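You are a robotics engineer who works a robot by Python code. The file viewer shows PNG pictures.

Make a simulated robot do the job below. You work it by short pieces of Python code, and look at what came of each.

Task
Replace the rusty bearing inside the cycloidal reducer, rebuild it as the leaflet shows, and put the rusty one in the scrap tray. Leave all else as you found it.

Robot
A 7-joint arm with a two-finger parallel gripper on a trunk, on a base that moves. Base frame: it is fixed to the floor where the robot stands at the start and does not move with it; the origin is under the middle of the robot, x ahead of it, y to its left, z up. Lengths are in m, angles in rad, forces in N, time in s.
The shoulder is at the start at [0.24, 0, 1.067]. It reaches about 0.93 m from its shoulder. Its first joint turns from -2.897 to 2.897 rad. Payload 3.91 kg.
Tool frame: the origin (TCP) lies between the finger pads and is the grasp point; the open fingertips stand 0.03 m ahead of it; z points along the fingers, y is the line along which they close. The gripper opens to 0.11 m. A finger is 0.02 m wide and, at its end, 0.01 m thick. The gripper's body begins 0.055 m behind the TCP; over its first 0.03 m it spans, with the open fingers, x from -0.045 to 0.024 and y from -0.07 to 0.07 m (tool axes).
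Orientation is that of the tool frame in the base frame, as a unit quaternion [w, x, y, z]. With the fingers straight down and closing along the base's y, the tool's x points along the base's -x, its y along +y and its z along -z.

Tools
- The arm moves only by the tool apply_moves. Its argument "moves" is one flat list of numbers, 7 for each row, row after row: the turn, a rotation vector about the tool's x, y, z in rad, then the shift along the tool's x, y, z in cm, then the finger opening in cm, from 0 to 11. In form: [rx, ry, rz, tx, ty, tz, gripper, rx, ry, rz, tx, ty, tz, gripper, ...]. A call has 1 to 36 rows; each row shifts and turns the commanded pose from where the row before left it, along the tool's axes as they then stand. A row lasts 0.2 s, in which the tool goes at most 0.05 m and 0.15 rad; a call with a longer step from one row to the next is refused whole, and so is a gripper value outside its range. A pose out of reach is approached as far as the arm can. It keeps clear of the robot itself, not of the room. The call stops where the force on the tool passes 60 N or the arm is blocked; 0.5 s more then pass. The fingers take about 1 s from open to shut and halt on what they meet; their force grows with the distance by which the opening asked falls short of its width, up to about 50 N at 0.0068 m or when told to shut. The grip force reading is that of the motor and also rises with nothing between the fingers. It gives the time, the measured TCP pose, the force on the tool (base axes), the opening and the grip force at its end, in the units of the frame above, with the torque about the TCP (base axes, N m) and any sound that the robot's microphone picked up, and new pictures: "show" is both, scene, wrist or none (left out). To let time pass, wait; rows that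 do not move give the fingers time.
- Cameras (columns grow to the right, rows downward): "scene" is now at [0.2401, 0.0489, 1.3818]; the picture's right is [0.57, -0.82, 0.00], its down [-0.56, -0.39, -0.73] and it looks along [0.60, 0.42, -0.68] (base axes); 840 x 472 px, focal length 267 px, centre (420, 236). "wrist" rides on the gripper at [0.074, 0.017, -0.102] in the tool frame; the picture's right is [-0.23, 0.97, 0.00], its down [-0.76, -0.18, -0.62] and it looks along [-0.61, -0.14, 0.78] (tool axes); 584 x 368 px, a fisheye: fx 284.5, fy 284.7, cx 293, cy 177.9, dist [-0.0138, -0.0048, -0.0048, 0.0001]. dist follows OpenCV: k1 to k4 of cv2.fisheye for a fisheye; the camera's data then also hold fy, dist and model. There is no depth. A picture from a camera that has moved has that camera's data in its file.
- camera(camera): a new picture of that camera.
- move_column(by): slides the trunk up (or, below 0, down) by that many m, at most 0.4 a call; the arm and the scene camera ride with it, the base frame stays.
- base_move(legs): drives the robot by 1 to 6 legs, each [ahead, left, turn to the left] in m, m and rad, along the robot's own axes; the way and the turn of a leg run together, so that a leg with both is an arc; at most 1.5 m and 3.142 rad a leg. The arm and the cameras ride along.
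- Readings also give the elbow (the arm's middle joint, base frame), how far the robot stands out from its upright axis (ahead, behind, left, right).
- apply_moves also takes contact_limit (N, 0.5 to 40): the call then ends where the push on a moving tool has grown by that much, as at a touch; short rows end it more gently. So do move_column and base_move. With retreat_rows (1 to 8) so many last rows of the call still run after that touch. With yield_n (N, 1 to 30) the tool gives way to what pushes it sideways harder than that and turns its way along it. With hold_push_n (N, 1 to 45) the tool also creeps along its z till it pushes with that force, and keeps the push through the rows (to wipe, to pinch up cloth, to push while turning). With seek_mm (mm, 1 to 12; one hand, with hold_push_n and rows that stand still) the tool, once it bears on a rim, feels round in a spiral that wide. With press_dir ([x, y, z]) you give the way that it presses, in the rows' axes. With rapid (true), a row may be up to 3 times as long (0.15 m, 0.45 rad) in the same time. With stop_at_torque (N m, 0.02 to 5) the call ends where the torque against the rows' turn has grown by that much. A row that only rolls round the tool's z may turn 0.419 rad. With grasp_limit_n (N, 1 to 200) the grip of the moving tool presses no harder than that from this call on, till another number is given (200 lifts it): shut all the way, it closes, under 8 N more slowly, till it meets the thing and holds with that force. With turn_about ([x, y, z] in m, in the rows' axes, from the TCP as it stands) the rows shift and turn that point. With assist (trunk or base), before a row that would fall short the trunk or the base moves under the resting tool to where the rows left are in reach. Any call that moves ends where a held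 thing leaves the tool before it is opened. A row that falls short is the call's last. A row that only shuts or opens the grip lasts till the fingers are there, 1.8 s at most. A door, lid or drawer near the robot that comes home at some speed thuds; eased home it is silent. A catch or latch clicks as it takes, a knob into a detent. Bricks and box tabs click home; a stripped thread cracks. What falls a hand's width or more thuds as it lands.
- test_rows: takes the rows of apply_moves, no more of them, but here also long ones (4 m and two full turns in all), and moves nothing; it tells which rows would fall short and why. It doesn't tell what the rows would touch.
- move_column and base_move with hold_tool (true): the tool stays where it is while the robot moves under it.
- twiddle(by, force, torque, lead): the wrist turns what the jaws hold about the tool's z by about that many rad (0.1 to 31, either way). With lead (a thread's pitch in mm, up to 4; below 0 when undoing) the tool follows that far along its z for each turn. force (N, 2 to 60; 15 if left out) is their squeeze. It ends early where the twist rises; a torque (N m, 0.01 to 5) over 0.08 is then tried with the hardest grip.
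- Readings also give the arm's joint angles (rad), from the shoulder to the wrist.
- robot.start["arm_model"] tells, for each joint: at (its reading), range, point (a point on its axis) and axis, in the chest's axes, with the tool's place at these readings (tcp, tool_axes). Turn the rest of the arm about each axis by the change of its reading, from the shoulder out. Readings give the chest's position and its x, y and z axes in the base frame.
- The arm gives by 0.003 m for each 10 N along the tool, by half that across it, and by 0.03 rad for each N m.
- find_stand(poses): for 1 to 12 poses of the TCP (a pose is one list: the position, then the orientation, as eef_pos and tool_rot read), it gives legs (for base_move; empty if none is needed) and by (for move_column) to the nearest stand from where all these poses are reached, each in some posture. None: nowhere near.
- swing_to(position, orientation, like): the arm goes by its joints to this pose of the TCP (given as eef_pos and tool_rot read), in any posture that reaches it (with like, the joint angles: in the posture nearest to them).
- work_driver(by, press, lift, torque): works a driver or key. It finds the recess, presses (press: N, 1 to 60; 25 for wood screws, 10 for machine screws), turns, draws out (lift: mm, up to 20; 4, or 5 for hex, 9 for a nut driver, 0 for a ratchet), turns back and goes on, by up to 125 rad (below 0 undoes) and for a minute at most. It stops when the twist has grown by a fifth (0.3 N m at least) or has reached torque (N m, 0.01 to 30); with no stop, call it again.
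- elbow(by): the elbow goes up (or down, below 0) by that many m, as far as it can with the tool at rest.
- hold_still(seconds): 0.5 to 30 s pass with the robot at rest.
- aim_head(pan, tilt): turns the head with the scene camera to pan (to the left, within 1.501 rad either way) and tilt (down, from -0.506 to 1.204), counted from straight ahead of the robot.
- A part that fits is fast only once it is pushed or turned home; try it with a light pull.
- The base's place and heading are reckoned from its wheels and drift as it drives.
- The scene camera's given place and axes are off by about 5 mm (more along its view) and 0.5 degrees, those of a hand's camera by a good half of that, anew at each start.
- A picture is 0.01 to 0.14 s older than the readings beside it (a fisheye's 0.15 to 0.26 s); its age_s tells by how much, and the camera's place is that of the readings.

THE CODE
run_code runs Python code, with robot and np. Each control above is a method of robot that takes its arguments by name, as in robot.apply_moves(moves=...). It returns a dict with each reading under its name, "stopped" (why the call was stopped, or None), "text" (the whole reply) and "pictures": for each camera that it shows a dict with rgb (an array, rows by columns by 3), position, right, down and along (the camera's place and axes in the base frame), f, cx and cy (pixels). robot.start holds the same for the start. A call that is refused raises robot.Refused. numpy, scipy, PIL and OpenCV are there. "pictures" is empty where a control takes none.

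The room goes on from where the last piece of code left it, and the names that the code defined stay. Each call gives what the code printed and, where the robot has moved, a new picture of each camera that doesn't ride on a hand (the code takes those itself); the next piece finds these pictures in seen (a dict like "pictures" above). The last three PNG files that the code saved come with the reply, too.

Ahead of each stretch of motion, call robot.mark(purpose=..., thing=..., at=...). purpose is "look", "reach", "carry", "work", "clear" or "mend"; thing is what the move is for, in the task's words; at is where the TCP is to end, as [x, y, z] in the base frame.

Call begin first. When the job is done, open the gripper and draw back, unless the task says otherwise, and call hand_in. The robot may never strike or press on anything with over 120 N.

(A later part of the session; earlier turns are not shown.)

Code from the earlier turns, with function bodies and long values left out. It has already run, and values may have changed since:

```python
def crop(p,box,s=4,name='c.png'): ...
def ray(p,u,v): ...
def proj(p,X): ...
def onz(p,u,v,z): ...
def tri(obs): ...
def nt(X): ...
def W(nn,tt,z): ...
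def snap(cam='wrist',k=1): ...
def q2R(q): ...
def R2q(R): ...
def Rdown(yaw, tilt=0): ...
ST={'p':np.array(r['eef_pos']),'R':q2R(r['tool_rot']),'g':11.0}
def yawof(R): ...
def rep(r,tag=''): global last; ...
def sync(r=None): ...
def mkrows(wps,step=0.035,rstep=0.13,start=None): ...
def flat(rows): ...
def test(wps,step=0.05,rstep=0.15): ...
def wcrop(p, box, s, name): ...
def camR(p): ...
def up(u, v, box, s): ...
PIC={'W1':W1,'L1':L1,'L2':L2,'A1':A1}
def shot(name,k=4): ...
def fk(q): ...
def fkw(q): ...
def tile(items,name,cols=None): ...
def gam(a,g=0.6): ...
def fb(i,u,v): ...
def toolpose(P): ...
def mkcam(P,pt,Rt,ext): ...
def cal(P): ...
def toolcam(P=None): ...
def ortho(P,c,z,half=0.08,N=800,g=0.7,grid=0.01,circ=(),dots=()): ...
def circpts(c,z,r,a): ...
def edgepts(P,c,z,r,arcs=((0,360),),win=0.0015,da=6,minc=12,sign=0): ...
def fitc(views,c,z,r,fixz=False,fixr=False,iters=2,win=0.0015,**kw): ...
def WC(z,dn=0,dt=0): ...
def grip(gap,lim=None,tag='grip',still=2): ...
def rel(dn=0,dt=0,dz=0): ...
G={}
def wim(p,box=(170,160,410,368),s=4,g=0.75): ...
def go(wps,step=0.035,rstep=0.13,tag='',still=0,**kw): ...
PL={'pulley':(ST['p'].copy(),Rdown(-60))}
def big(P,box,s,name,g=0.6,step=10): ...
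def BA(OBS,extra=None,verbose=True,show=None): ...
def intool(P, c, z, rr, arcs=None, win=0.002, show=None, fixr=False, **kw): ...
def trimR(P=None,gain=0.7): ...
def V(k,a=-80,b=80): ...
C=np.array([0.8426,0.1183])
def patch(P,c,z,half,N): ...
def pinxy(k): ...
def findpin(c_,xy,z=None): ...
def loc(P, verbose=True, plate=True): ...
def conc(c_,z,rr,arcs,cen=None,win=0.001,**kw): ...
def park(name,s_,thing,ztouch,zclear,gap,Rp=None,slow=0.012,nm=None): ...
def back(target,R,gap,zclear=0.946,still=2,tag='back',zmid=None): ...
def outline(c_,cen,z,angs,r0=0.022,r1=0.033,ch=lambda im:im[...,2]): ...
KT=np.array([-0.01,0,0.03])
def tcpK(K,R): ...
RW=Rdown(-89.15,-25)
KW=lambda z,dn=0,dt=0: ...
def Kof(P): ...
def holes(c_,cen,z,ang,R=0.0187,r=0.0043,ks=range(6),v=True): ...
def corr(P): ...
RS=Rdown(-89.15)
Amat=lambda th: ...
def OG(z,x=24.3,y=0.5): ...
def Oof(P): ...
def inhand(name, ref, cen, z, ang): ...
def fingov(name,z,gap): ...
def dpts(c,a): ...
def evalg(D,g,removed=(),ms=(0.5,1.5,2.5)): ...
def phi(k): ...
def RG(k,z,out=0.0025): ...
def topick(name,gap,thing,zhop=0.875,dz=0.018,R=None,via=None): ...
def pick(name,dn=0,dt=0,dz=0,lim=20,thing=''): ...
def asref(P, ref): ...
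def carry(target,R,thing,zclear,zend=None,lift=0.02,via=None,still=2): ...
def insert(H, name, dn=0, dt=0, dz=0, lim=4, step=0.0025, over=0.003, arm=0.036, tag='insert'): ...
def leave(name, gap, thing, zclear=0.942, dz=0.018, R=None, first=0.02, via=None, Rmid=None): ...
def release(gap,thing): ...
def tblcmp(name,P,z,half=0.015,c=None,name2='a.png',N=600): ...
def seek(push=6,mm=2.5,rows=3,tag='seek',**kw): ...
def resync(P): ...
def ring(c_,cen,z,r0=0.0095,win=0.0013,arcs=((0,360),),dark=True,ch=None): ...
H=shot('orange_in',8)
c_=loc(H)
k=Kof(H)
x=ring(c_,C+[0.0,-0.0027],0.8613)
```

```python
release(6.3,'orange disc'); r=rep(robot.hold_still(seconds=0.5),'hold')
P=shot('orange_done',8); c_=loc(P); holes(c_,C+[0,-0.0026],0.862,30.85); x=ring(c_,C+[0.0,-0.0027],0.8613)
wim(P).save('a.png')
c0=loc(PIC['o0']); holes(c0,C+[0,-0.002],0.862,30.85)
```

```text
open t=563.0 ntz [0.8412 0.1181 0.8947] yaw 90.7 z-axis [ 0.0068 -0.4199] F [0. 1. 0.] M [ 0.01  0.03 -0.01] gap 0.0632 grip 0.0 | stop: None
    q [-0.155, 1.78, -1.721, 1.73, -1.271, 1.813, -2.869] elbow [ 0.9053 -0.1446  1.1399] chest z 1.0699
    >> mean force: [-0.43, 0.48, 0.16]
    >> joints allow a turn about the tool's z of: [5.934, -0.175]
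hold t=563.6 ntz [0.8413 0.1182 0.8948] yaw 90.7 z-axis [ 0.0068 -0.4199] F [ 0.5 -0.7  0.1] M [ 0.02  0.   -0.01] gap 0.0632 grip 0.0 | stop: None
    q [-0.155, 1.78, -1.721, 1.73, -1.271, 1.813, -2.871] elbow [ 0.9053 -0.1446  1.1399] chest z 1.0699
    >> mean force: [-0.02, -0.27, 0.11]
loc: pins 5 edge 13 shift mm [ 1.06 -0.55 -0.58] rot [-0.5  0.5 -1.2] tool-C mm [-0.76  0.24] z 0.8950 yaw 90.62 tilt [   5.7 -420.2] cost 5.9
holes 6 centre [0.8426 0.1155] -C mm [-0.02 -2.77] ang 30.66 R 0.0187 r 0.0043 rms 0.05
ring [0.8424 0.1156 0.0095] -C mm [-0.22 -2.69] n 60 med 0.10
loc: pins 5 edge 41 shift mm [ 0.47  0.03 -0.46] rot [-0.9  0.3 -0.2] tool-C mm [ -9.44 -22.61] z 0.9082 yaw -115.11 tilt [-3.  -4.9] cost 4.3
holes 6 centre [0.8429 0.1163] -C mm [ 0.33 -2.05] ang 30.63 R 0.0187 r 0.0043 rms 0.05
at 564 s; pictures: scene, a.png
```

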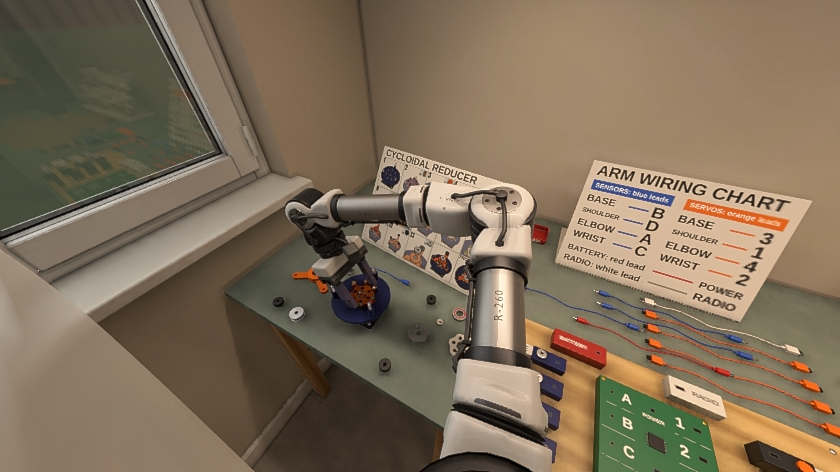

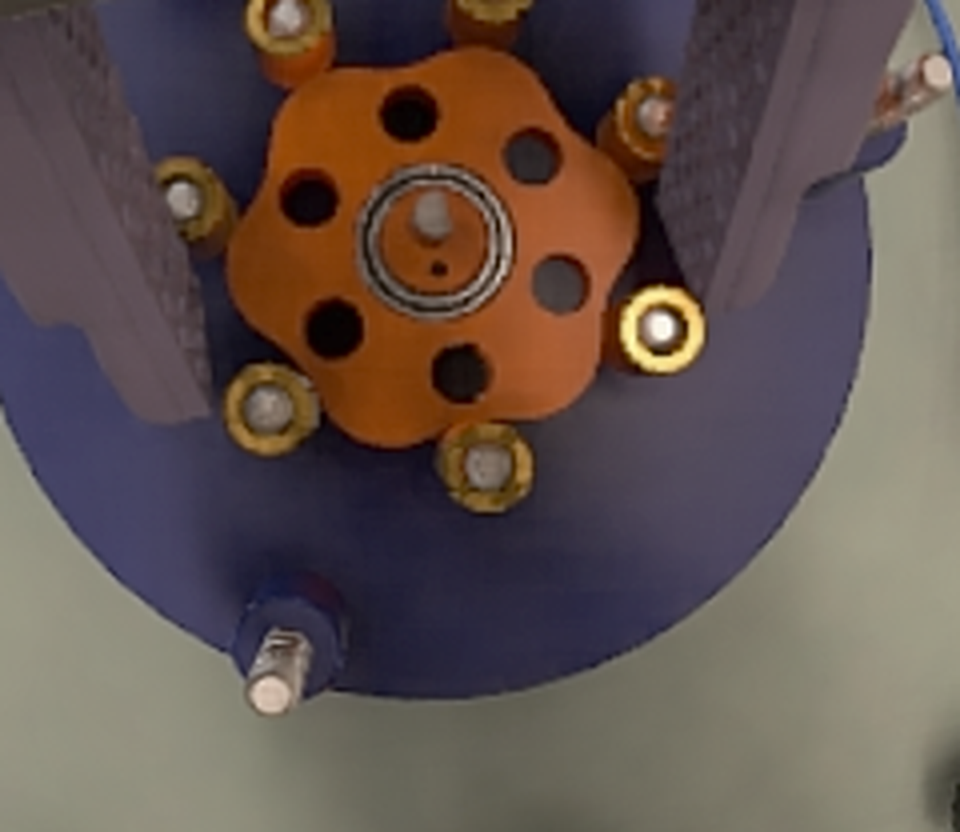

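```python
p1,Rc=PL['cam2']; p0=nt(ST['p']); q=nt(p1)
robot.mark(purpose='reach',thing='white cam',at=p1.tolist())
wps=[(W(p0[0],p0[1],p0[2]+0.015),None,None,0.008),(W(p0[0],p0[1],0.94),None,None,0.02),(W(p0[0]+0.005,p0[1]-0.03,0.953),Rdown(60,-18),4.5),(W(0.872,0.01,0.95),Rdown(-10,-6),2.4),(W(q[0]-0.004,q[1]+0.01,0.905),Rdown(-75,0)),(W(q[0],q[1],0.872),Rc),(W(q[0],q[1],q[2]+0.016),None,None,0.013)]
test(wps)
r=go(wps,tag='to cam2',rstep=0.147,still=2); P=shot('cam2_pk0',6)
tblcmp('cam2',P,0.808)
tile([wim(PIC['c2_g'],s=3),wim(PIC['cam2_rel'],s=3),wim(P,s=3)],'b.png')
```

```text
29 every row is in reach
to cam2 t=569.8 ntz [ 0.8971 -0.0643  0.8484] yaw -89.1 z-axis [0.0004 0.0028] F [ 0.1 -0.3 -0.1] M [ 0.03  0.01 -0.02] gap 0.0238 grip 0.1 | stop: None
    q [0.621, 1.84, -1.754, 2.243, -1.468, 1.262, -0.005] elbow [ 0.8632 -0.4109  1.1569] chest z 1.0697
    >> mean force: [0.02, 0.07, -0.16]
    >> joints allow a turn about the tool's z of: [2.967, -2.967]
    cmd [ 0.897  -0.066   0.8472] err mm [0.1 1.7 1.2] rot err [-0.0005  0.0028 -0.0016]
tool now - tool at release mm [ 0.1  1.8 15. ]
at 570 s; pictures: scene, a.png
```

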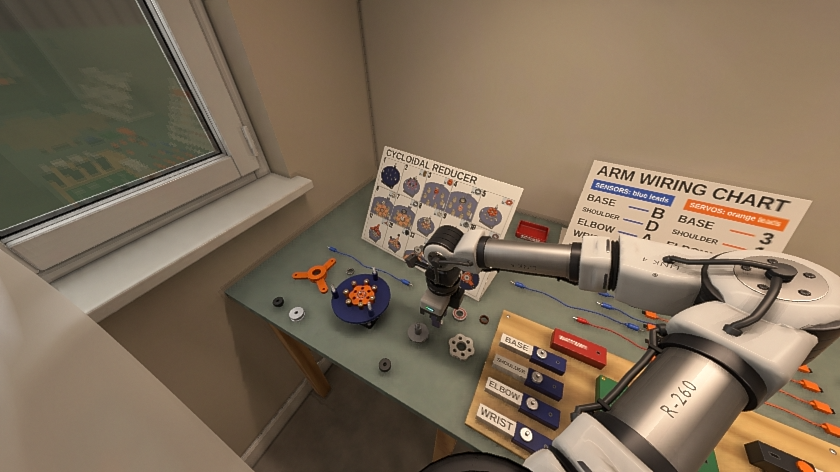

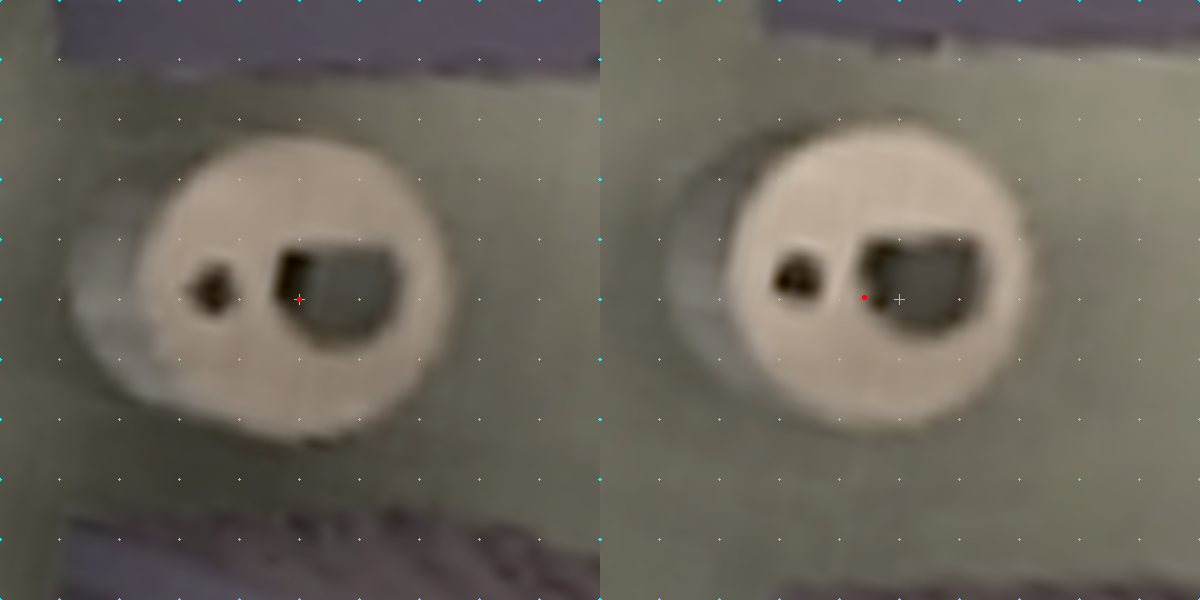

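```python
P=pick('cam2',0.0003,-0.0010,0,20)
tile([wim(PIC['c2_g'],box=(230,190,350,290),s=5),wim(P,box=(230,190,350,290),s=5)],'c.png')
for k in ('c2_g','cam2_set','cam2_pk1'):
    Q=PIC[k]; pt=toolpose(Q)[0]; zz=0.870 if k=='c2_g' else 0.808
    print(k,pt[2]-zz); intool(Q,nt(pt)[:2],zz,0.0075,arcs=((-100,100),),win=0.0015)
print(G['cam2']['pose'][0][2],nt(G['cam2']['pose'][0])[:2]-C,yawof(G['cam2']['pose'][1]))
```

```text
down t=571.0 ntz [ 0.8968 -0.0649  0.8308] yaw -89.1 z-axis [0.0004 0.0028] F [-0.3  0.2 -0.5] M [0.03 0.01 0.  ] gap 0.0238 grip 0.1 | stop: None
    q [0.613, 1.819, -1.794, 2.241, -1.51, 1.243, 0.005] elbow [ 0.8671 -0.4094  1.1482] chest z 1.0697
    >> joints allow a turn about the tool's z of: [2.967, -2.967]
    cmd [ 0.8973 -0.067   0.8312] err mm [-0.5  2.1 -0.4] rot err [-0.0005  0.0028 -0.0016]
grip t=572.6 ntz [ 0.8969 -0.0648  0.8307] yaw -89.1 z-axis [0.0004 0.0028] F [-0.5  0.6  0.4] M [-0.   -0.01 -0.03] gap 0.0137 grip 19.0 | stop: None
    q [0.613, 1.819, -1.794, 2.241, -1.51, 1.243, 0.005] elbow [ 0.8671 -0.4094  1.1482] chest z 1.0697
    >> mean force: [0.23, 0.08, -0.13]
    >> joints allow a turn about the tool's z of: [2.967, -2.967]
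c2_g 0.023477808461762728
circle [0.843  0.1192 0.87   0.0072] n [19] med err mm 0.10
   centre - tool axis (n,t) mm [0.31 0.11]  tool [0.8428 0.119  0.8935]
cam2_set 0.023857644723210614
circle [ 0.8976 -0.0678  0.808   0.0069] n [33] med err mm 0.11
   centre - tool axis (n,t) mm [-0.12 -0.17]  tool [ 0.8978 -0.0675  0.8319]
cam2_pk1 0.022990349365841323
circle [ 0.8968 -0.0661  0.808   0.007 ] n [34] med err mm 0.10
   centre - tool axis (n,t) mm [ 0.  -0.3]  tool [ 0.8968 -0.0658  0.831 ]
0.8936864570410564 [-0.0003  0.0016] -89.05888417695043
at 573 s; pictures: scene, c.png
```

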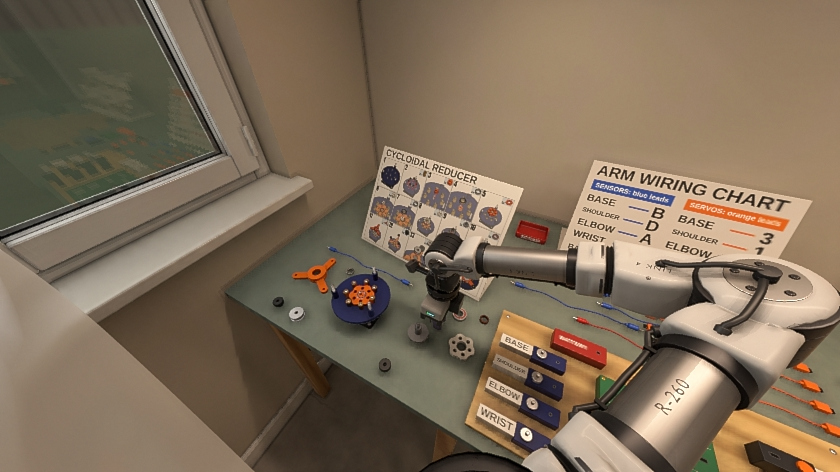

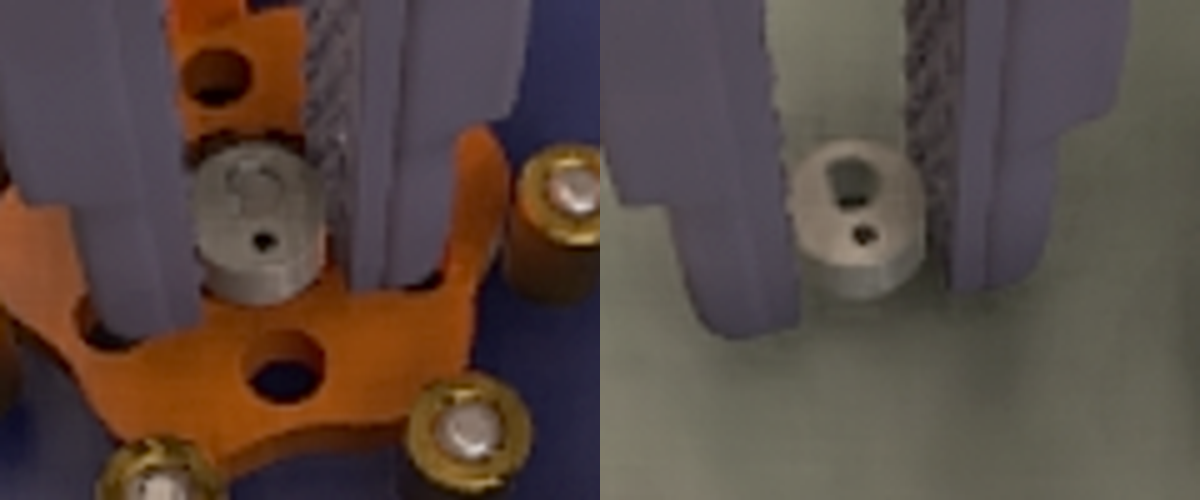

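```python
gp,gR=G['cam2']['pose']; q=nt(gp)
r=carry(W(q[0],q[1]+0.0002,0.9055),RS,'white cam',0.945,zend=0.893)
H=shot('cam2_h',8); c_=loc(H); print(nt(H['loc'][0]-gp)*1e3)
wim(H).save('a.png')
```

```text
carry t=576.1 ntz [0.8429 0.1203 0.9058] yaw -89.1 z-axis [0.0004 0.0028] F [-0.6 -0.4 -0.1] M [-0.01 -0.03 -0.02] gap 0.0137 grip 19.0 | stop: None
    q [0.086, 1.871, -1.66, 1.976, -1.328, 1.374, 0.267] elbow [ 0.9091 -0.2284  1.1721] chest z 1.0697
    >> mean force: [-0.18, 0.55, -0.55]
    >> joints allow a turn about the tool's z of: [2.793, -3.316]
    cmd [0.8423 0.1201 0.9055] err mm [0.6 0.2 0.3] rot err [-0.0005  0.0028 -0.0016]
loc: pins 5 edge 38 shift mm [-0.48  1.15 -0.4 ] rot [-0.9 -0.1  1.3] tool-C mm [-0.02  2.82] z 0.9057 yaw -89.03 tilt [1.8 1.2] cost 6.3
[ 0.2689  1.2276 12.0366]
at 576 s; pictures: scene, a.png
```

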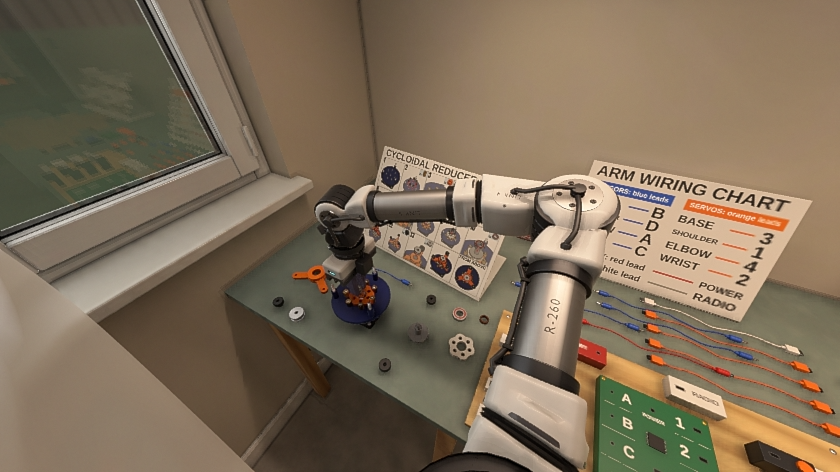

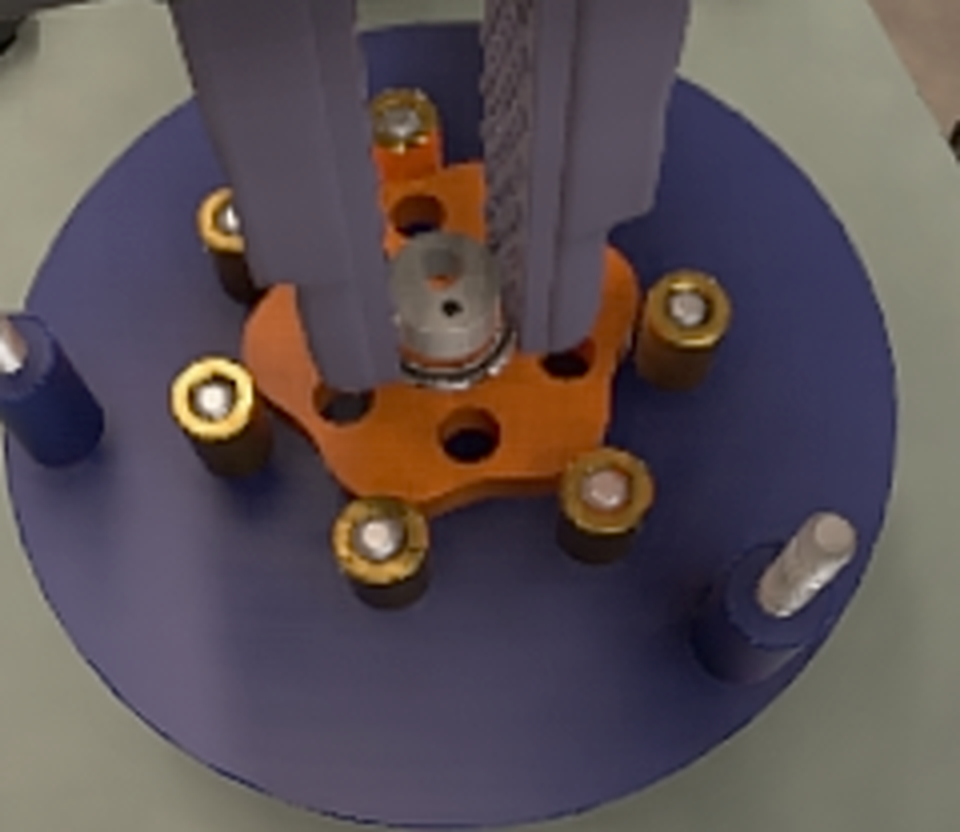

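```python
P=insert(H,'cam2',0,-0.00015,-0.0007,lim=3,step=0.002,over=0.002,arm=0.03)
wim(P).save('a.png')
```

```text
lateral corr mm [-0.34 -1.09] depth mm 12.7
insert t=578.7 ntz [0.8426 0.1194 0.8936] yaw -89.1 z-axis [0.002 0.004] F [0.1 0.5 1.5] M [ 0.04 -0.01 -0.02] gap 0.0137 grip 19.3 | stop: stopped in row 9: the force on the tool changed by as much as was asked; the commanded pose now lies on the row's line, as far along as the tool got
    q [0.082, 1.857, -1.682, 1.983, -1.351, 1.356, 0.272] elbow [ 0.9115 -0.2284  1.1675] chest z 1.0697
    >> joints allow a turn about the tool's z of: [2.793, -3.316]
    >> stopped in row 9: the force on the tool changed by as much as was asked; the commanded pose now lies on the row's line, as far along as the tool got
    cmd [0.842  0.119  0.8936] err mm [0.6 0.5 0. ] rot err [-0.0021  0.004  -0.0016]
loc: pins 4 edge 38 shift mm [-0.05  1.19 -0.48] rot [-1.  -0.4  0.9] tool-C mm [-0.16  2.  ] z 0.8934 yaw -89.07 tilt [2.9 2.2] cost 4.9
tool - seated ref mm [0.13 0.41 0.37]
at 579 s; pictures: scene, a.png
```

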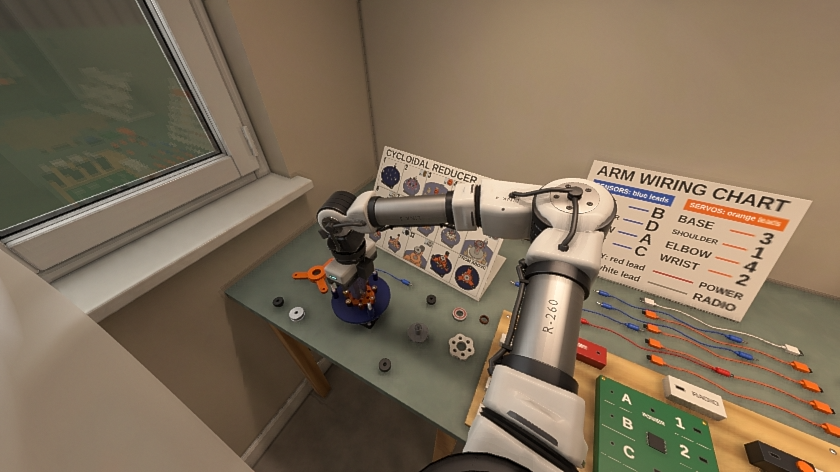

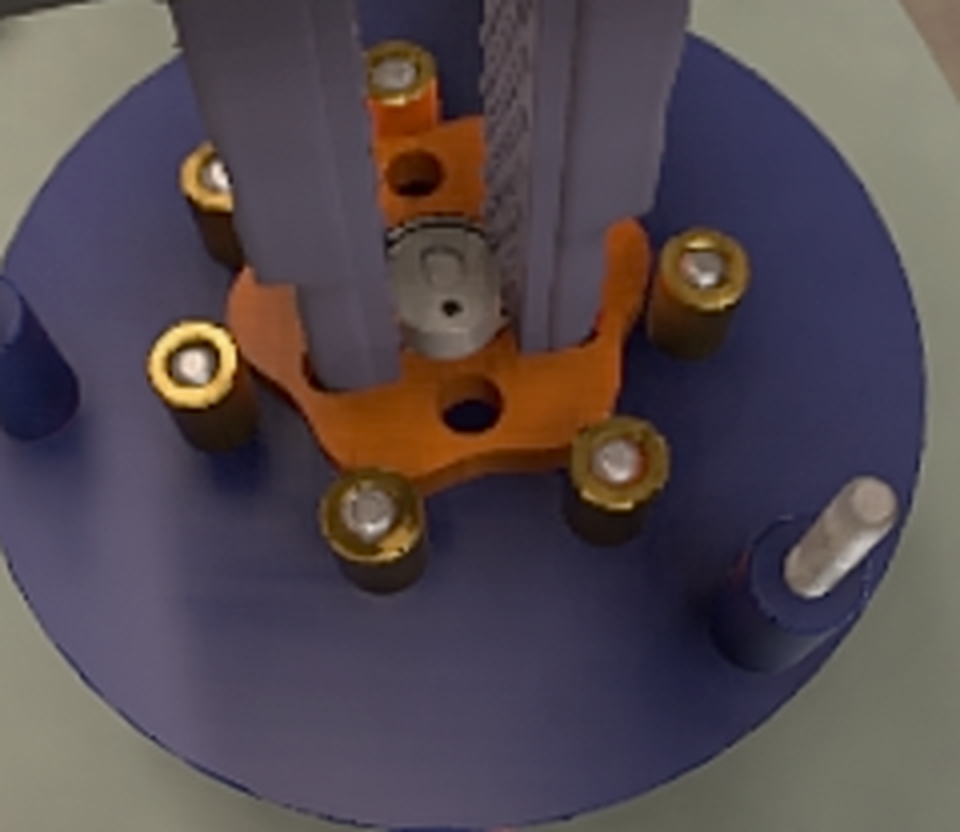

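```python
release(2.2,'white cam'); P=shot('cam2_done',6); c_=loc(P); xc=fitc([(c_,((-190,10),))],C+[0,0.002],0.870,0.0075,fixz=True); print((xc[:2]-C)*1e3)
P=leave('brg2',2.8,'upper small bearing')
tblcmp('brg2',P,0.8075,half=0.02)
for k in ('brg2_rel','brg2_pk0'):
    Q=PIC[k]; pt=toolpose(Q)[0]; x=ring(cal(Q),nt(PL['brg2'][0])[:2],0.8075); print(k,'ring - tool',((x[:2]-nt(pt)[:2])*1e3).round(2))
```

```text
open t=579.2 ntz [0.8426 0.1194 0.8935] yaw -89.1 z-axis [0.002 0.004] F [ 1.   0.4 -0.8] M [ 0.02  0.04 -0.01] gap 0.0216 grip 0.0 | stop: None
    q [0.082, 1.857, -1.682, 1.983, -1.351, 1.358, 0.272] elbow [ 0.9115 -0.2284  1.1675] chest z 1.0697
    >> mean force: [0.29, -0.39, 0.03]
    >> joints allow a turn about the tool's z of: [2.793, -3.316]
loc: pins 5 edge 38 shift mm [-0.01  1.18 -0.49] rot [-0.8 -0.2  1.8] tool-C mm [-0.12  1.99] z 0.8933 yaw -89.01 tilt [2.8 2.3] cost 5.6
circle [0.8431 0.1197 0.87   0.0078] n [23] med err mm 0.12
[0.5411 1.4273]
to brg2 t=582.3 ntz [0.9208 0.2308 0.8495] yaw -89.2 z-axis [0.002 0.004] F [-0.5  0.6 -0.7] M [ 0.02 -0.04  0.  ] gap 0.0281 grip 0.0 | stop: None
    q [-0.213, 1.726, -1.785, 1.445, -1.391, 1.377, 0.038] elbow [ 0.9035 -0.1279  1.1177] chest z 1.0697
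    >> mean force: [0.01, 0.42, -0.31]
    >> joints allow a turn about the tool's z of: [3.142, -2.967]
    cmd [0.92   0.23   0.8492] err mm [0.8 0.8 0.3] rot err [-0.0021  0.004   0.    ]
tool now - tool at release mm [-1.1  1.6 18.9]
ring [0.9213 0.2279 0.0095] -C mm [ 78.72 109.58] n 60 med 0.01
brg2_rel ring - tool [ 0.08 -0.91]
ring [0.9213 0.2281 0.0095] -C mm [ 78.67 109.79] n 60 med 0.10
brg2_pk0 ring - tool [ 1.13 -2.34]
at 582 s; pictures: scene, a.png
```

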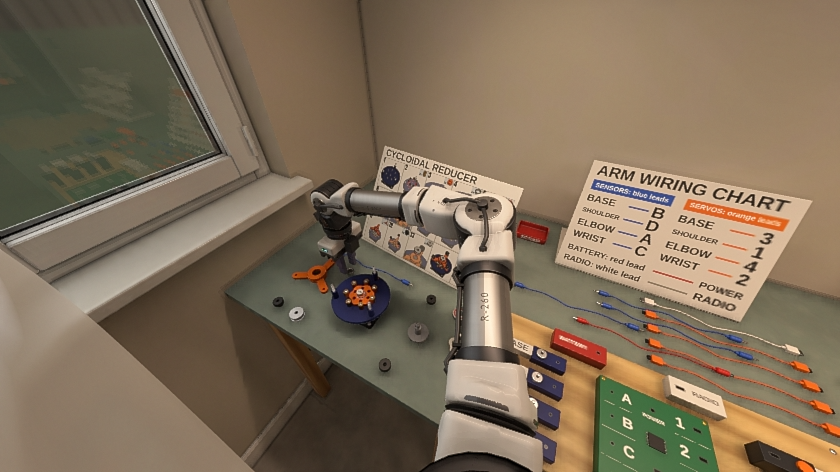

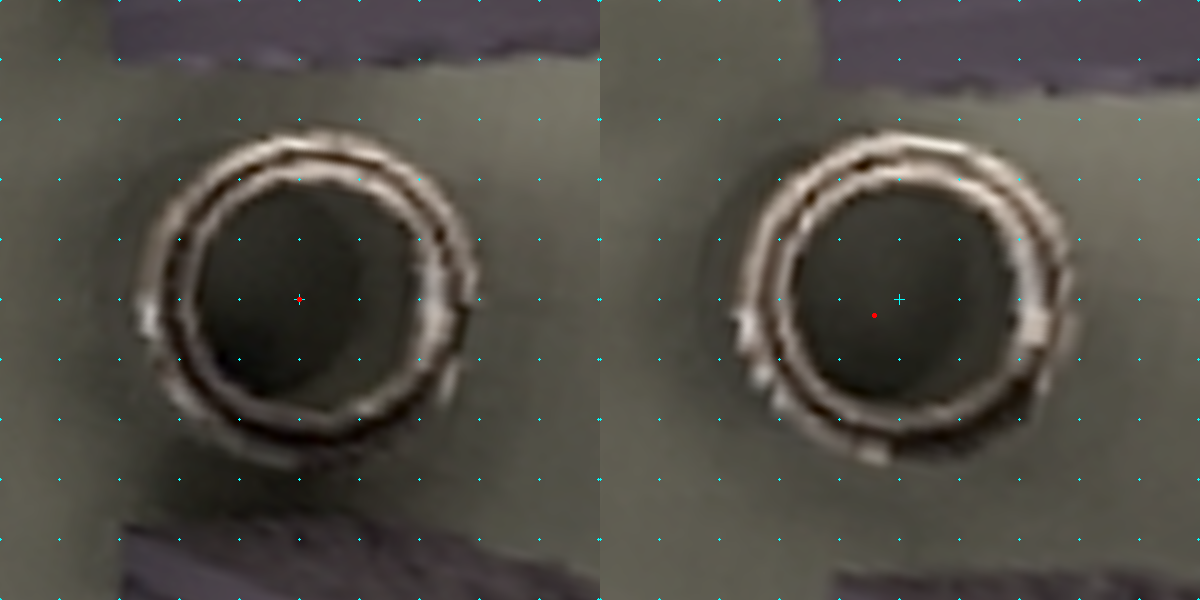

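```python
P=pick('brg2',0.0008,-0.0016,0,28)
pt,Rt=toolpose(P); x=ring(cal(P),nt(pt)[:2],0.8075); print('ring - tool',((x[:2]-nt(pt)[:2])*1e3).round(2),'z',pt[2])
Q=PIC['b2_g']; cq=loc(Q); pq=Q['loc'][0]; xq=ring(cq,C+[0,0.002],0.8695); print('ref ring - tool',((xq[:2]-nt(pq)[:2])*1e3).round(2),'z',pq[2], toolpose(PIC['brg2_set'])[0][2])
tile([wim(Q,box=(230,190,350,290),s=5),wim(P,box=(230,190,350,290),s=5)],'c.png')
if 0.02<last['finger_gap']<0.0225:
    gp,gR=G['brg2']['pose']; q=nt(gp)
    r=carry(W(q[0],q[1]-0.0005,0.905),RS,'upper small bearing',0.945,zend=0.893)
    H=shot('brg2_h',8); c_=loc(H); print(nt(H['loc'][0]-gp)*1e3)
    zt=H['loc'][0][2]-pt[2]+0.8075; x=ring(c_,nt(H['loc'][0])[:2],zt)
    wim(H).save('a.png')
```

```text
down t=583.7 ntz [0.9206 0.2287 0.8305] yaw -89.2 z-axis [0.002 0.004] F [ 0.1 -0.7 -0.2] M [-0.   -0.01  0.  ] gap 0.0281 grip 0.0 | stop: None
    q [-0.215, 1.7, -1.806, 1.442, -1.412, 1.354, 0.037] elbow [ 0.9021 -0.1222  1.1067] chest z 1.0697
    >> joints allow a turn about the tool's z of: [2.967, -2.967]
    cmd [0.9208 0.2284 0.8312] err mm [-0.2  0.3 -0.7] rot err [-0.0021  0.004   0.    ]
grip t=584.9 ntz [0.9207 0.2287 0.8304] yaw -89.2 z-axis [0.002 0.004] F [-0.1 -0.3  1. ] M [ 0.01 -0.04  0.01] gap 0.0212 grip 24.4 | stop: None
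    q [-0.215, 1.7, -1.806, 1.442, -1.412, 1.353, 0.037] elbow [ 0.9021 -0.1222  1.1067] chest z 1.0697
    >> mean force: [0.03, 0.03, -0.07]
    >> joints allow a turn about the tool's z of: [2.967, -2.967]
ring [0.9213 0.2273 0.0095] -C mm [ 78.69 108.99] n 60 med 0.10
ring - tool [ 0.27 -1.15] z 0.8302430598511055
loc: pins 5 edge 39 shift mm [-0.05  0.8  -0.39] rot [-0.5 -0.7  1.2] tool-C mm [-0.14  2.14] z 0.8935 yaw -89.01 tilt [-1.7  0.2] cost 6.7
ring [0.8425 0.1195 0.0096] -C mm [-0.05  1.19] n 60 med 0.09
ref ring - tool [ 0.09 -0.95] z 0.893524939962008 0.831596122630393
carry t=588.0 ntz [0.8423 0.1218 0.9028] yaw -89.1 z-axis [-0.0024  0.0032] F [-0.4 -0.9  0.6] M [ 0.   -0.03 -0.03] gap 0.0212 grip 24.6 | stop: None
    q [0.086, 1.868, -1.665, 1.979, -1.33, 1.37, 0.267] elbow [ 0.9091 -0.2307  1.172 ] chest z 1.0697
    >> mean force: [0.3, 0.22, -0.5]
    >> joints allow a turn about the tool's z of: [2.793, -3.316]
    cmd [0.8425 0.1199 0.905 ] err mm [-0.1  1.9 -2.2] rot err [0.0023 0.0032 0.    ]
loc: pins 5 edge 38 shift mm [-0.2  -0.58  0.24] rot [-1.7 -0.5  0.7] tool-C mm [-0.57  1.8 ] z 0.9029 yaw -89.16 tilt [-1.4  0.4] cost 6.1
[-0.4266 -0.3449  9.3706]
ring [0.8422 0.1189 0.0095] -C mm [-0.42  0.61] n 60 med 0.10
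at 588 s; pictures: scene, c.png, a.png
```

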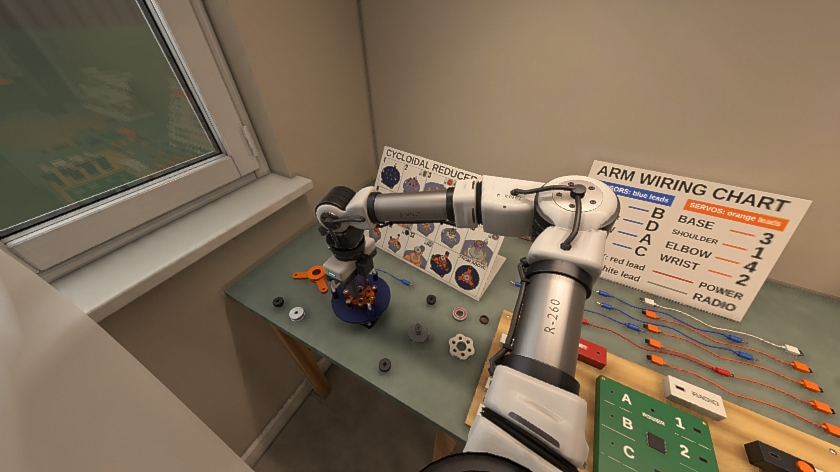

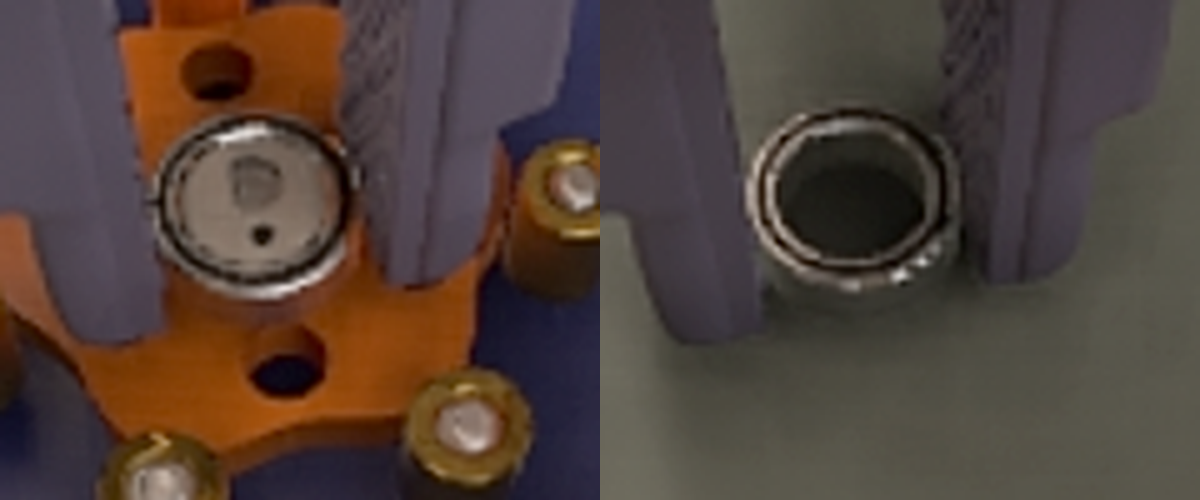

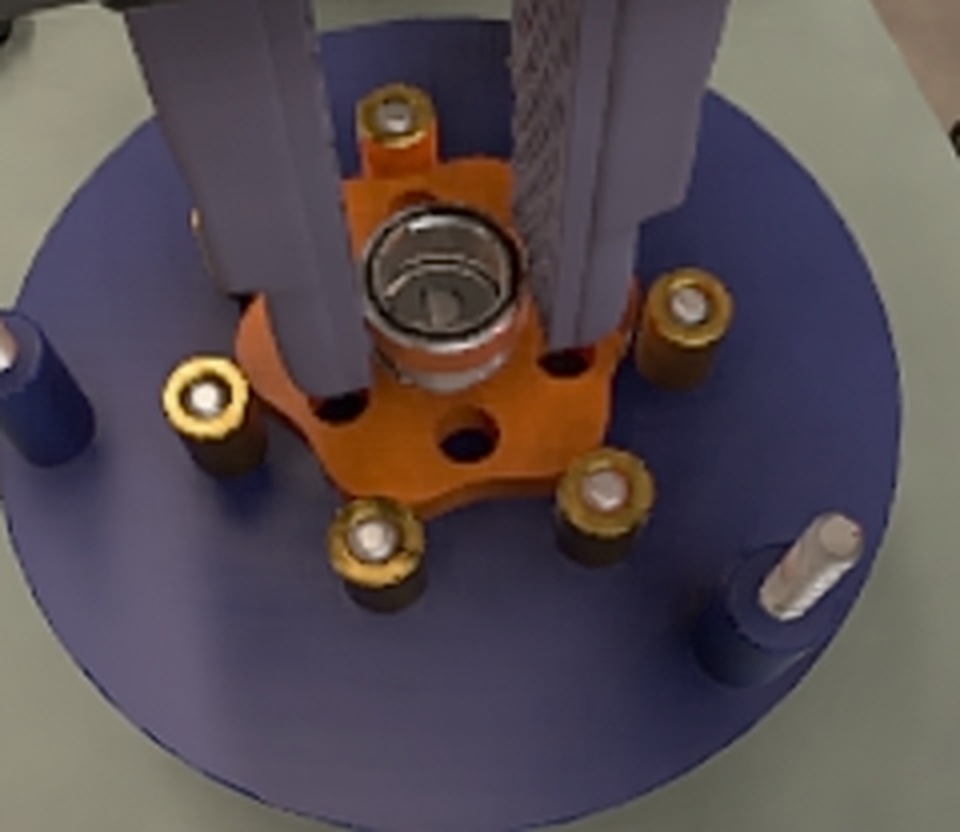

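```python
r=go([(rel(0.0005,0.0009,0),None),(rel(0.0005,0.0009,-0.0127),None,None,0.002)],tag='insert',contact_limit=3)
P=shot('brg2_in',8); c_=loc(P); zt=P['loc'][0][2]-0.8302+0.8075; print('top',zt); x=ring(c_,nt(P['loc'][0])[:2],zt)
if zt>0.8712:
    robot.mark(purpose='work',thing='upper small bearing',at=WC(0.8922,0,0.0025).tolist())
    r=seek(6,2.0); P=shot('brg2_in2',8); c_=loc(P); resync(P); zt=P['loc'][0][2]-0.8302+0.8075; print('top',zt); x=ring(c_,nt(P['loc'][0])[:2],zt)
wim(P).save('a.png')
```

```text
insert t=589.7 ntz [0.8434 0.123  0.9002] yaw -89.1 z-axis [-0.0012  0.0016] F [0.3 0.  1.9] M [ 0.    0.   -0.02] gap 0.0212 grip 24.3 | stop: stopped in row 6: the force on the tool changed by as much as was asked; the commanded pose now lies on the row's line, as far along as the tool got
    q [0.08, 1.864, -1.67, 1.972, -1.333, 1.367, 0.265] elbow [ 0.9098 -0.2289  1.1716] chest z 1.0697
    >> joints allow a turn about the tool's z of: [2.793, -3.316]
    >> stopped in row 6: the force on the tool changed by as much as was asked; the commanded pose now lies on the row's line, as far along as the tool got
    cmd [0.843  0.1208 0.9002] err mm [0.5 2.1 0. ] rot err [0.0012 0.0016 0.    ]
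loc: pins 5 edge 38 shift mm [-0.96  0.01  0.05] rot [-1.2 -0.2  0.4] tool-C mm [0.28 3.43] z 0.9005 yaw -89.18 tilt [-0.5 -0.2] cost 5.2
top 0.8777831151502548
ring [0.8431 0.1206 0.0095] -C mm [0.47 2.27] n 60 med 0.10
seek t=594.3 ntz [0.8436 0.1205 0.8926] yaw -89.1 z-axis [-0.0027  0.0104] F [0.1 0.7 0.8] M [-0.    0.02  0.  ] gap 0.0212 grip 24.3 | stop: stopped in row 3: it sank and bears again, or is held from two sides; the commanded pose is now the measured one
    q [0.087, 1.854, -1.681, 1.983, -1.351, 1.349, 0.269] elbow [ 0.9094 -0.231   1.1622] chest z 1.0695
    >> mean force: [-0.48, 0.3, 4.49]
    >> joints allow a turn about the tool's z of: [2.793, -3.316]
    >> the tool went since the first touch: [0.0008, -0.0009, -0.0076]
    >> stopped in row 3: it sank and bears again, or is held from two sides; the commanded pose is now the measured one
loc: pins 5 edge 39 shift mm [-0.37  0.32 -0.22] rot [-1.2 -0.6  0.7] tool-C mm [0.6  2.32] z 0.8925 yaw -89.15 tilt [-2.7  8.9] cost 8.2
top 0.8698305315231631
ring [0.8433 0.1196 0.0095] -C mm [0.73 1.35] n 60 med 0.02
at 594 s; pictures: scene, a.png
```

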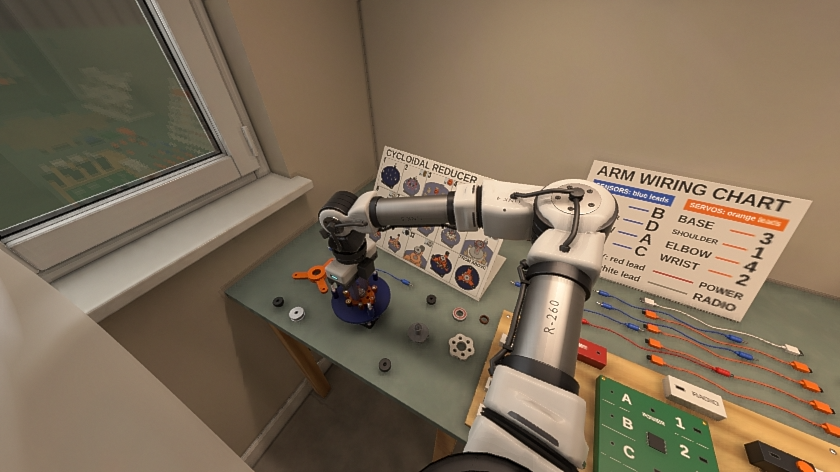

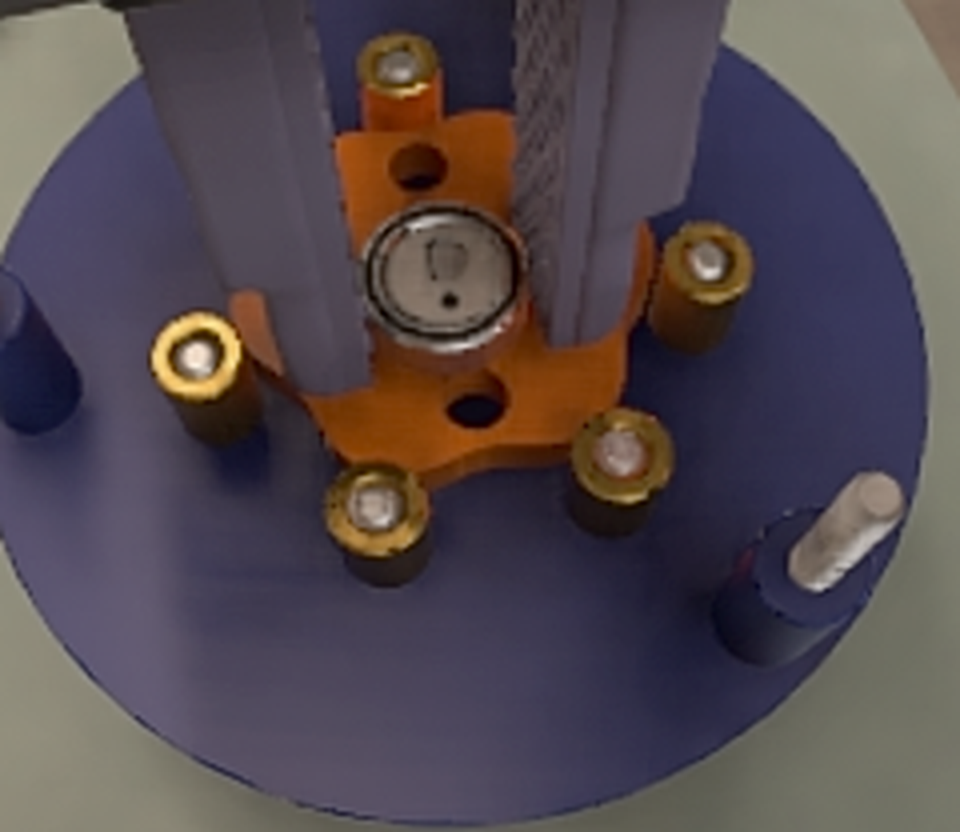

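```python
release(2.6,'upper small bearing'); P=shot('brg2_done',6); c_=loc(P); xb=ring(c_,C+[0.0005,0.0015],0.8695)
P=leave('white',6.2,'white disc',dz=0.015)
for k in ('white_set','white_rel','white_pk0'):
    Q=PIC[k]; pt,Rt=toolpose(Q); kk=nt(pt+Rt@KT); wc,wa,_=holes(cal(Q),kk[:2]+[0,0.005],0.808,30.85); print(k,'corner z %.4f'%kk[2],'disc - corner',((wc-kk[:2])*1e3).round(2),'yaw',yawof(Rt))
Q=PIC['d2_g']; cq=loc(Q); kq=Kof(Q); wq,_,_=holes(cq,C+[0,0.002],0.870,30.85); print('ref disc - corner',((wq-kq[:2])*1e3).round(2))
wim(P).save('a.png')
```

```text
open t=596.3 ntz [0.8428 0.1207 0.892 ] yaw -89.1 z-axis [-0.0039  0.012 ] F [ 0.9 -0.2 -0.2] M [ 0.01  0.04 -0.01] gap 0.0264 grip 0.2 | stop: None
    q [0.087, 1.854, -1.682, 1.983, -1.353, 1.347, 0.269] elbow [ 0.9094 -0.231   1.1622] chest z 1.0697
    >> mean force: [-0.02, 0.19, -0.12]
    >> joints allow a turn about the tool's z of: [2.793, -3.316]
loc: pins 5 edge 39 shift mm [-0.05 -0.29 -0.28] rot [-1.  -0.8  0.7] tool-C mm [0.51 2.06] z 0.8917 yaw -89.18 tilt [-3.6  9.7] cost 7.5
ring [0.8431 0.1195 0.0095] -C mm [0.51 1.16] n 60 med 0.10
to white t=599.9 ntz [ 0.8666 -0.1477  0.8466] yaw -89.0 z-axis [-0.0077  0.4227] F [-1.2  0.8 -0.4] M [-0.02 -0.02  0.  ] gap 0.0617 grip 0.0 | stop: None
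    q [1.236, 1.51, -1.674, 2.457, -1.525, 1.145, -0.398] elbow [ 0.7104 -0.564   1.0445] chest z 1.0697
    >> mean force: [0.02, 0.08, -0.39]
    >> joints allow a turn about the tool's z of: [3.316, -2.618]
    cmd [ 0.865  -0.149   0.8498] err mm [ 1.6  1.3 -3.2] rot err [ 0.0014  0.0001 -0.0019]
Traceback (most recent call last):
  File "code105", line 4, in <module>
    Q=PIC[k]; pt,Rt=toolpose(Q); kk=nt(pt+Rt@KT); wc,wa,_=holes(cal(Q),kk[:2]+[0,0.005],0.808,30.85); print(k,'corner z %.4f'%kk[2],'disc - corner',((wc-kk[:2])*1e3).round(2),'yaw',yawof(Rt))
                                                          ~~~~~^^^^^^^^^^^^^^^^^^^^^^^^^^^^^^^^^^^^^
  File "code53", line 13, in holes
    s=least_squares(lambda y:(np.c_[y[0]+y[3]*np.cos(H[:,0]+y[2]),y[1]+y[3]*np.sin(H[:,0]+y[2])]-H[:,1:3]).ravel()/.0002,[*cen,0,R],loss='soft_l1',x_scale=[1e-3,1e-3,.05,1e-3])
  File "code53", line 13, in <lambda>
    s=least_squares(lambda y:(np.c_[y[0]+y[3]*np.cos(H[:,0]+y[2]),y[1]+y[3]*np.sin(H[:,0]+y[2])]-H[:,1:3]).ravel()/.0002,[*cen,0,R],loss='soft_l1',x_scale=[1e-3,1e-3,.05,1e-3])
                                                     ~^^^^^
IndexError: too many indices for array: array is 1-dimensional, but 2 were indexed
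at 600 s; pictures: scene
```

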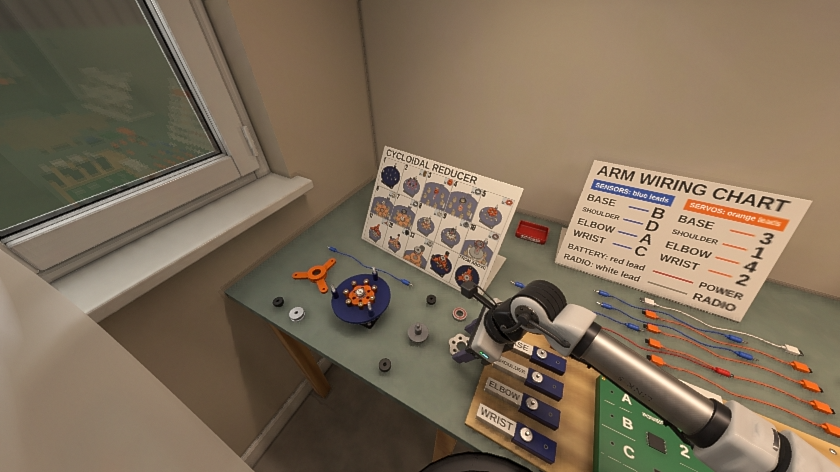

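```python
Q=PIC['d2_g']; cq=loc(Q); kq=Kof(Q); wq,_,_=holes(cq,C+[0,0.002],0.870,30.85); dq=wq-kq[:2]; print('ref disc - corner',(dq*1e3).round(2))
for k in ('white_set','white_rel','white_pk0'):
    Q=PIC[k]; pt,Rt=toolpose(Q); kk=nt(pt+Rt@KT); g0=nt(PL['white'][0]+RW@KT)[:2]+dq if k!='white_pk0' else wc
    wc,wa,_=holes(cal(Q),g0,0.808,30.85); print(k,'corner z %.4f'%kk[2],'disc - corner',((wc-kk[:2])*1e3).round(2),'yaw',yawof(Rt))
wim(P).save('a.png')
```

```text
loc: pins 4 edge 22 shift mm [-0.63  0.28 -0.24] rot [-0.1  0.2 -1.8] tool-C mm [ -0.36 -13.02] z 0.8963 yaw -89.04 tilt [ -5.1 417.9] cost 3.4
corner - C mm [-0.36 -9.56] z 0.8649 finger level diff mm 0.11
holes 6 centre [0.8423 0.1195] -C mm [-0.28  1.22] ang 30.59 R 0.0187 r 0.0043 rms 0.02
ref disc - corner [ 0.07 10.78]
holes 3 centre [ 0.8669 -0.1361] -C mm [  24.3  -254.36] ang 30.56 R 0.0188 r 0.0044 rms 0.02
white_set corner z 0.8036 disc - corner [ 0.02 10.74] yaw -89.04433220214841
holes 1 centre [ 0.866  -0.1353] -C mm [  23.36 -253.63] ang 33.84 R 0.0183 r 0.0043 rms 0.00
white_rel corner z 0.8036 disc - corner [-0.96 11.42] yaw -89.040612939132
holes 6 centre [ 0.8671 -0.1346] -C mm [  24.52 -252.89] ang 30.57 R 0.0186 r 0.0043 rms 0.02
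white_pk0 corner z 0.8152 disc - corner [ 1.28 10.26] yaw -89.11259026092945
at 600 s; pictures: a.png
```

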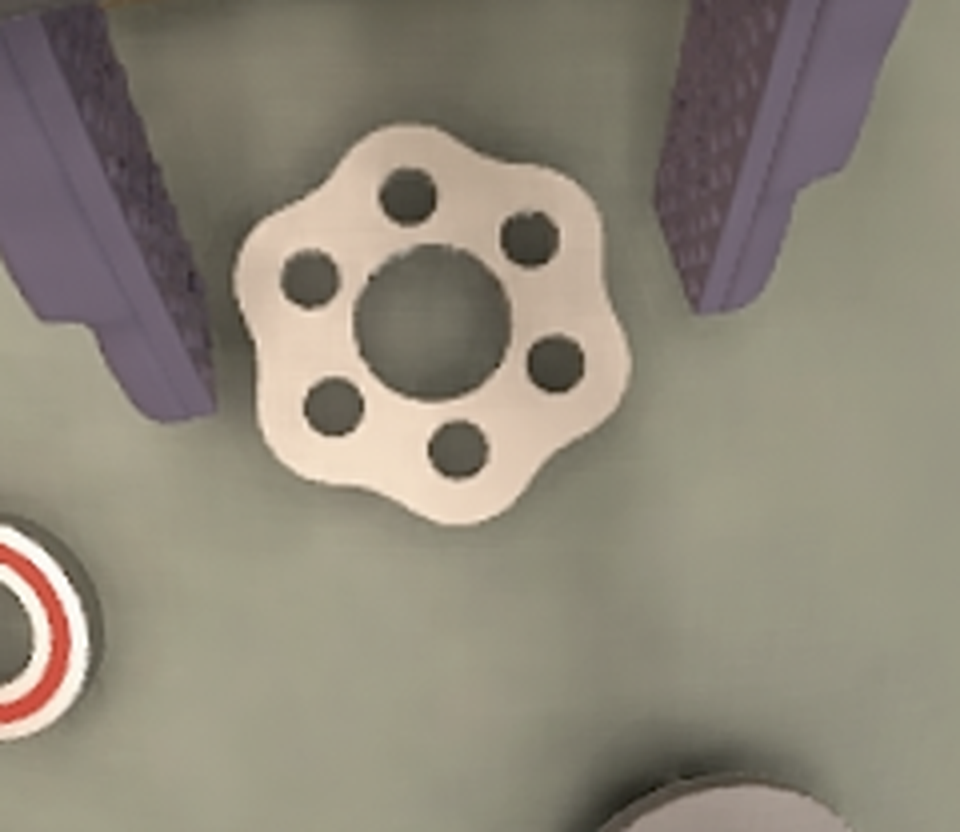

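```python
r=go([(rel(0.0011,-0.0005,-0.007),None,None,0.007),(rel(0.0011,-0.0005,-0.0122),None,None,0.003)],tag='down',contact_limit=3,still=2)
P=shot('white_pk1a',6); pt,Rt=toolpose(P); kk=nt(pt+Rt@KT); wc,wa,_=holes(cal(P),wc,0.808,30.6); d=wc-kk[:2]; print('corner z %.4f'%kk[2],'disc - corner',(d*1e3).round(2))
if abs(kk[2]-0.8035)<0.0008 and abs(d[1]-0.0108)<0.0013:
    r=grip(0,30); P=shot('white_pk1',6); pt,Rt=toolpose(P); kk=nt(pt+Rt@KT); wc,wa,_=holes(cal(P),wc,0.808,30.6); d=wc-kk[:2]; print('corner z %.4f'%kk[2],'disc - corner',(d*1e3).round(2),yawof(Rt))
wim(P).save('a.png')
```

```text
down t=601.3 ntz [ 0.8673 -0.1495  0.837 ] yaw -89.0 z-axis [-0.0077  0.4227] F [ 0.8  0.2 -0.2] M [-0.01 -0.01  0.  ] gap 0.0617 grip 0.0 | stop: None
    q [1.234, 1.499, -1.705, 2.449, -1.553, 1.134, -0.405] elbow [ 0.7117 -0.562   1.037 ] chest z 1.0697
    >> mean force: [0.33, 0.11, -0.07]
    >> joints allow a turn about the tool's z of: [3.316, -2.443]
    cmd [ 0.8661 -0.1495  0.8376] err mm [ 1.2  0.  -0.6] rot err [ 0.0014  0.0001 -0.0019]
holes 6 centre [ 0.8664 -0.1364] -C mm [  23.83 -254.72] ang 30.60 R 0.0189 r 0.0044 rms 0.02
corner z 0.8060 disc - corner [-0.43 10.51]
at 601 s; pictures: scene, a.png
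```

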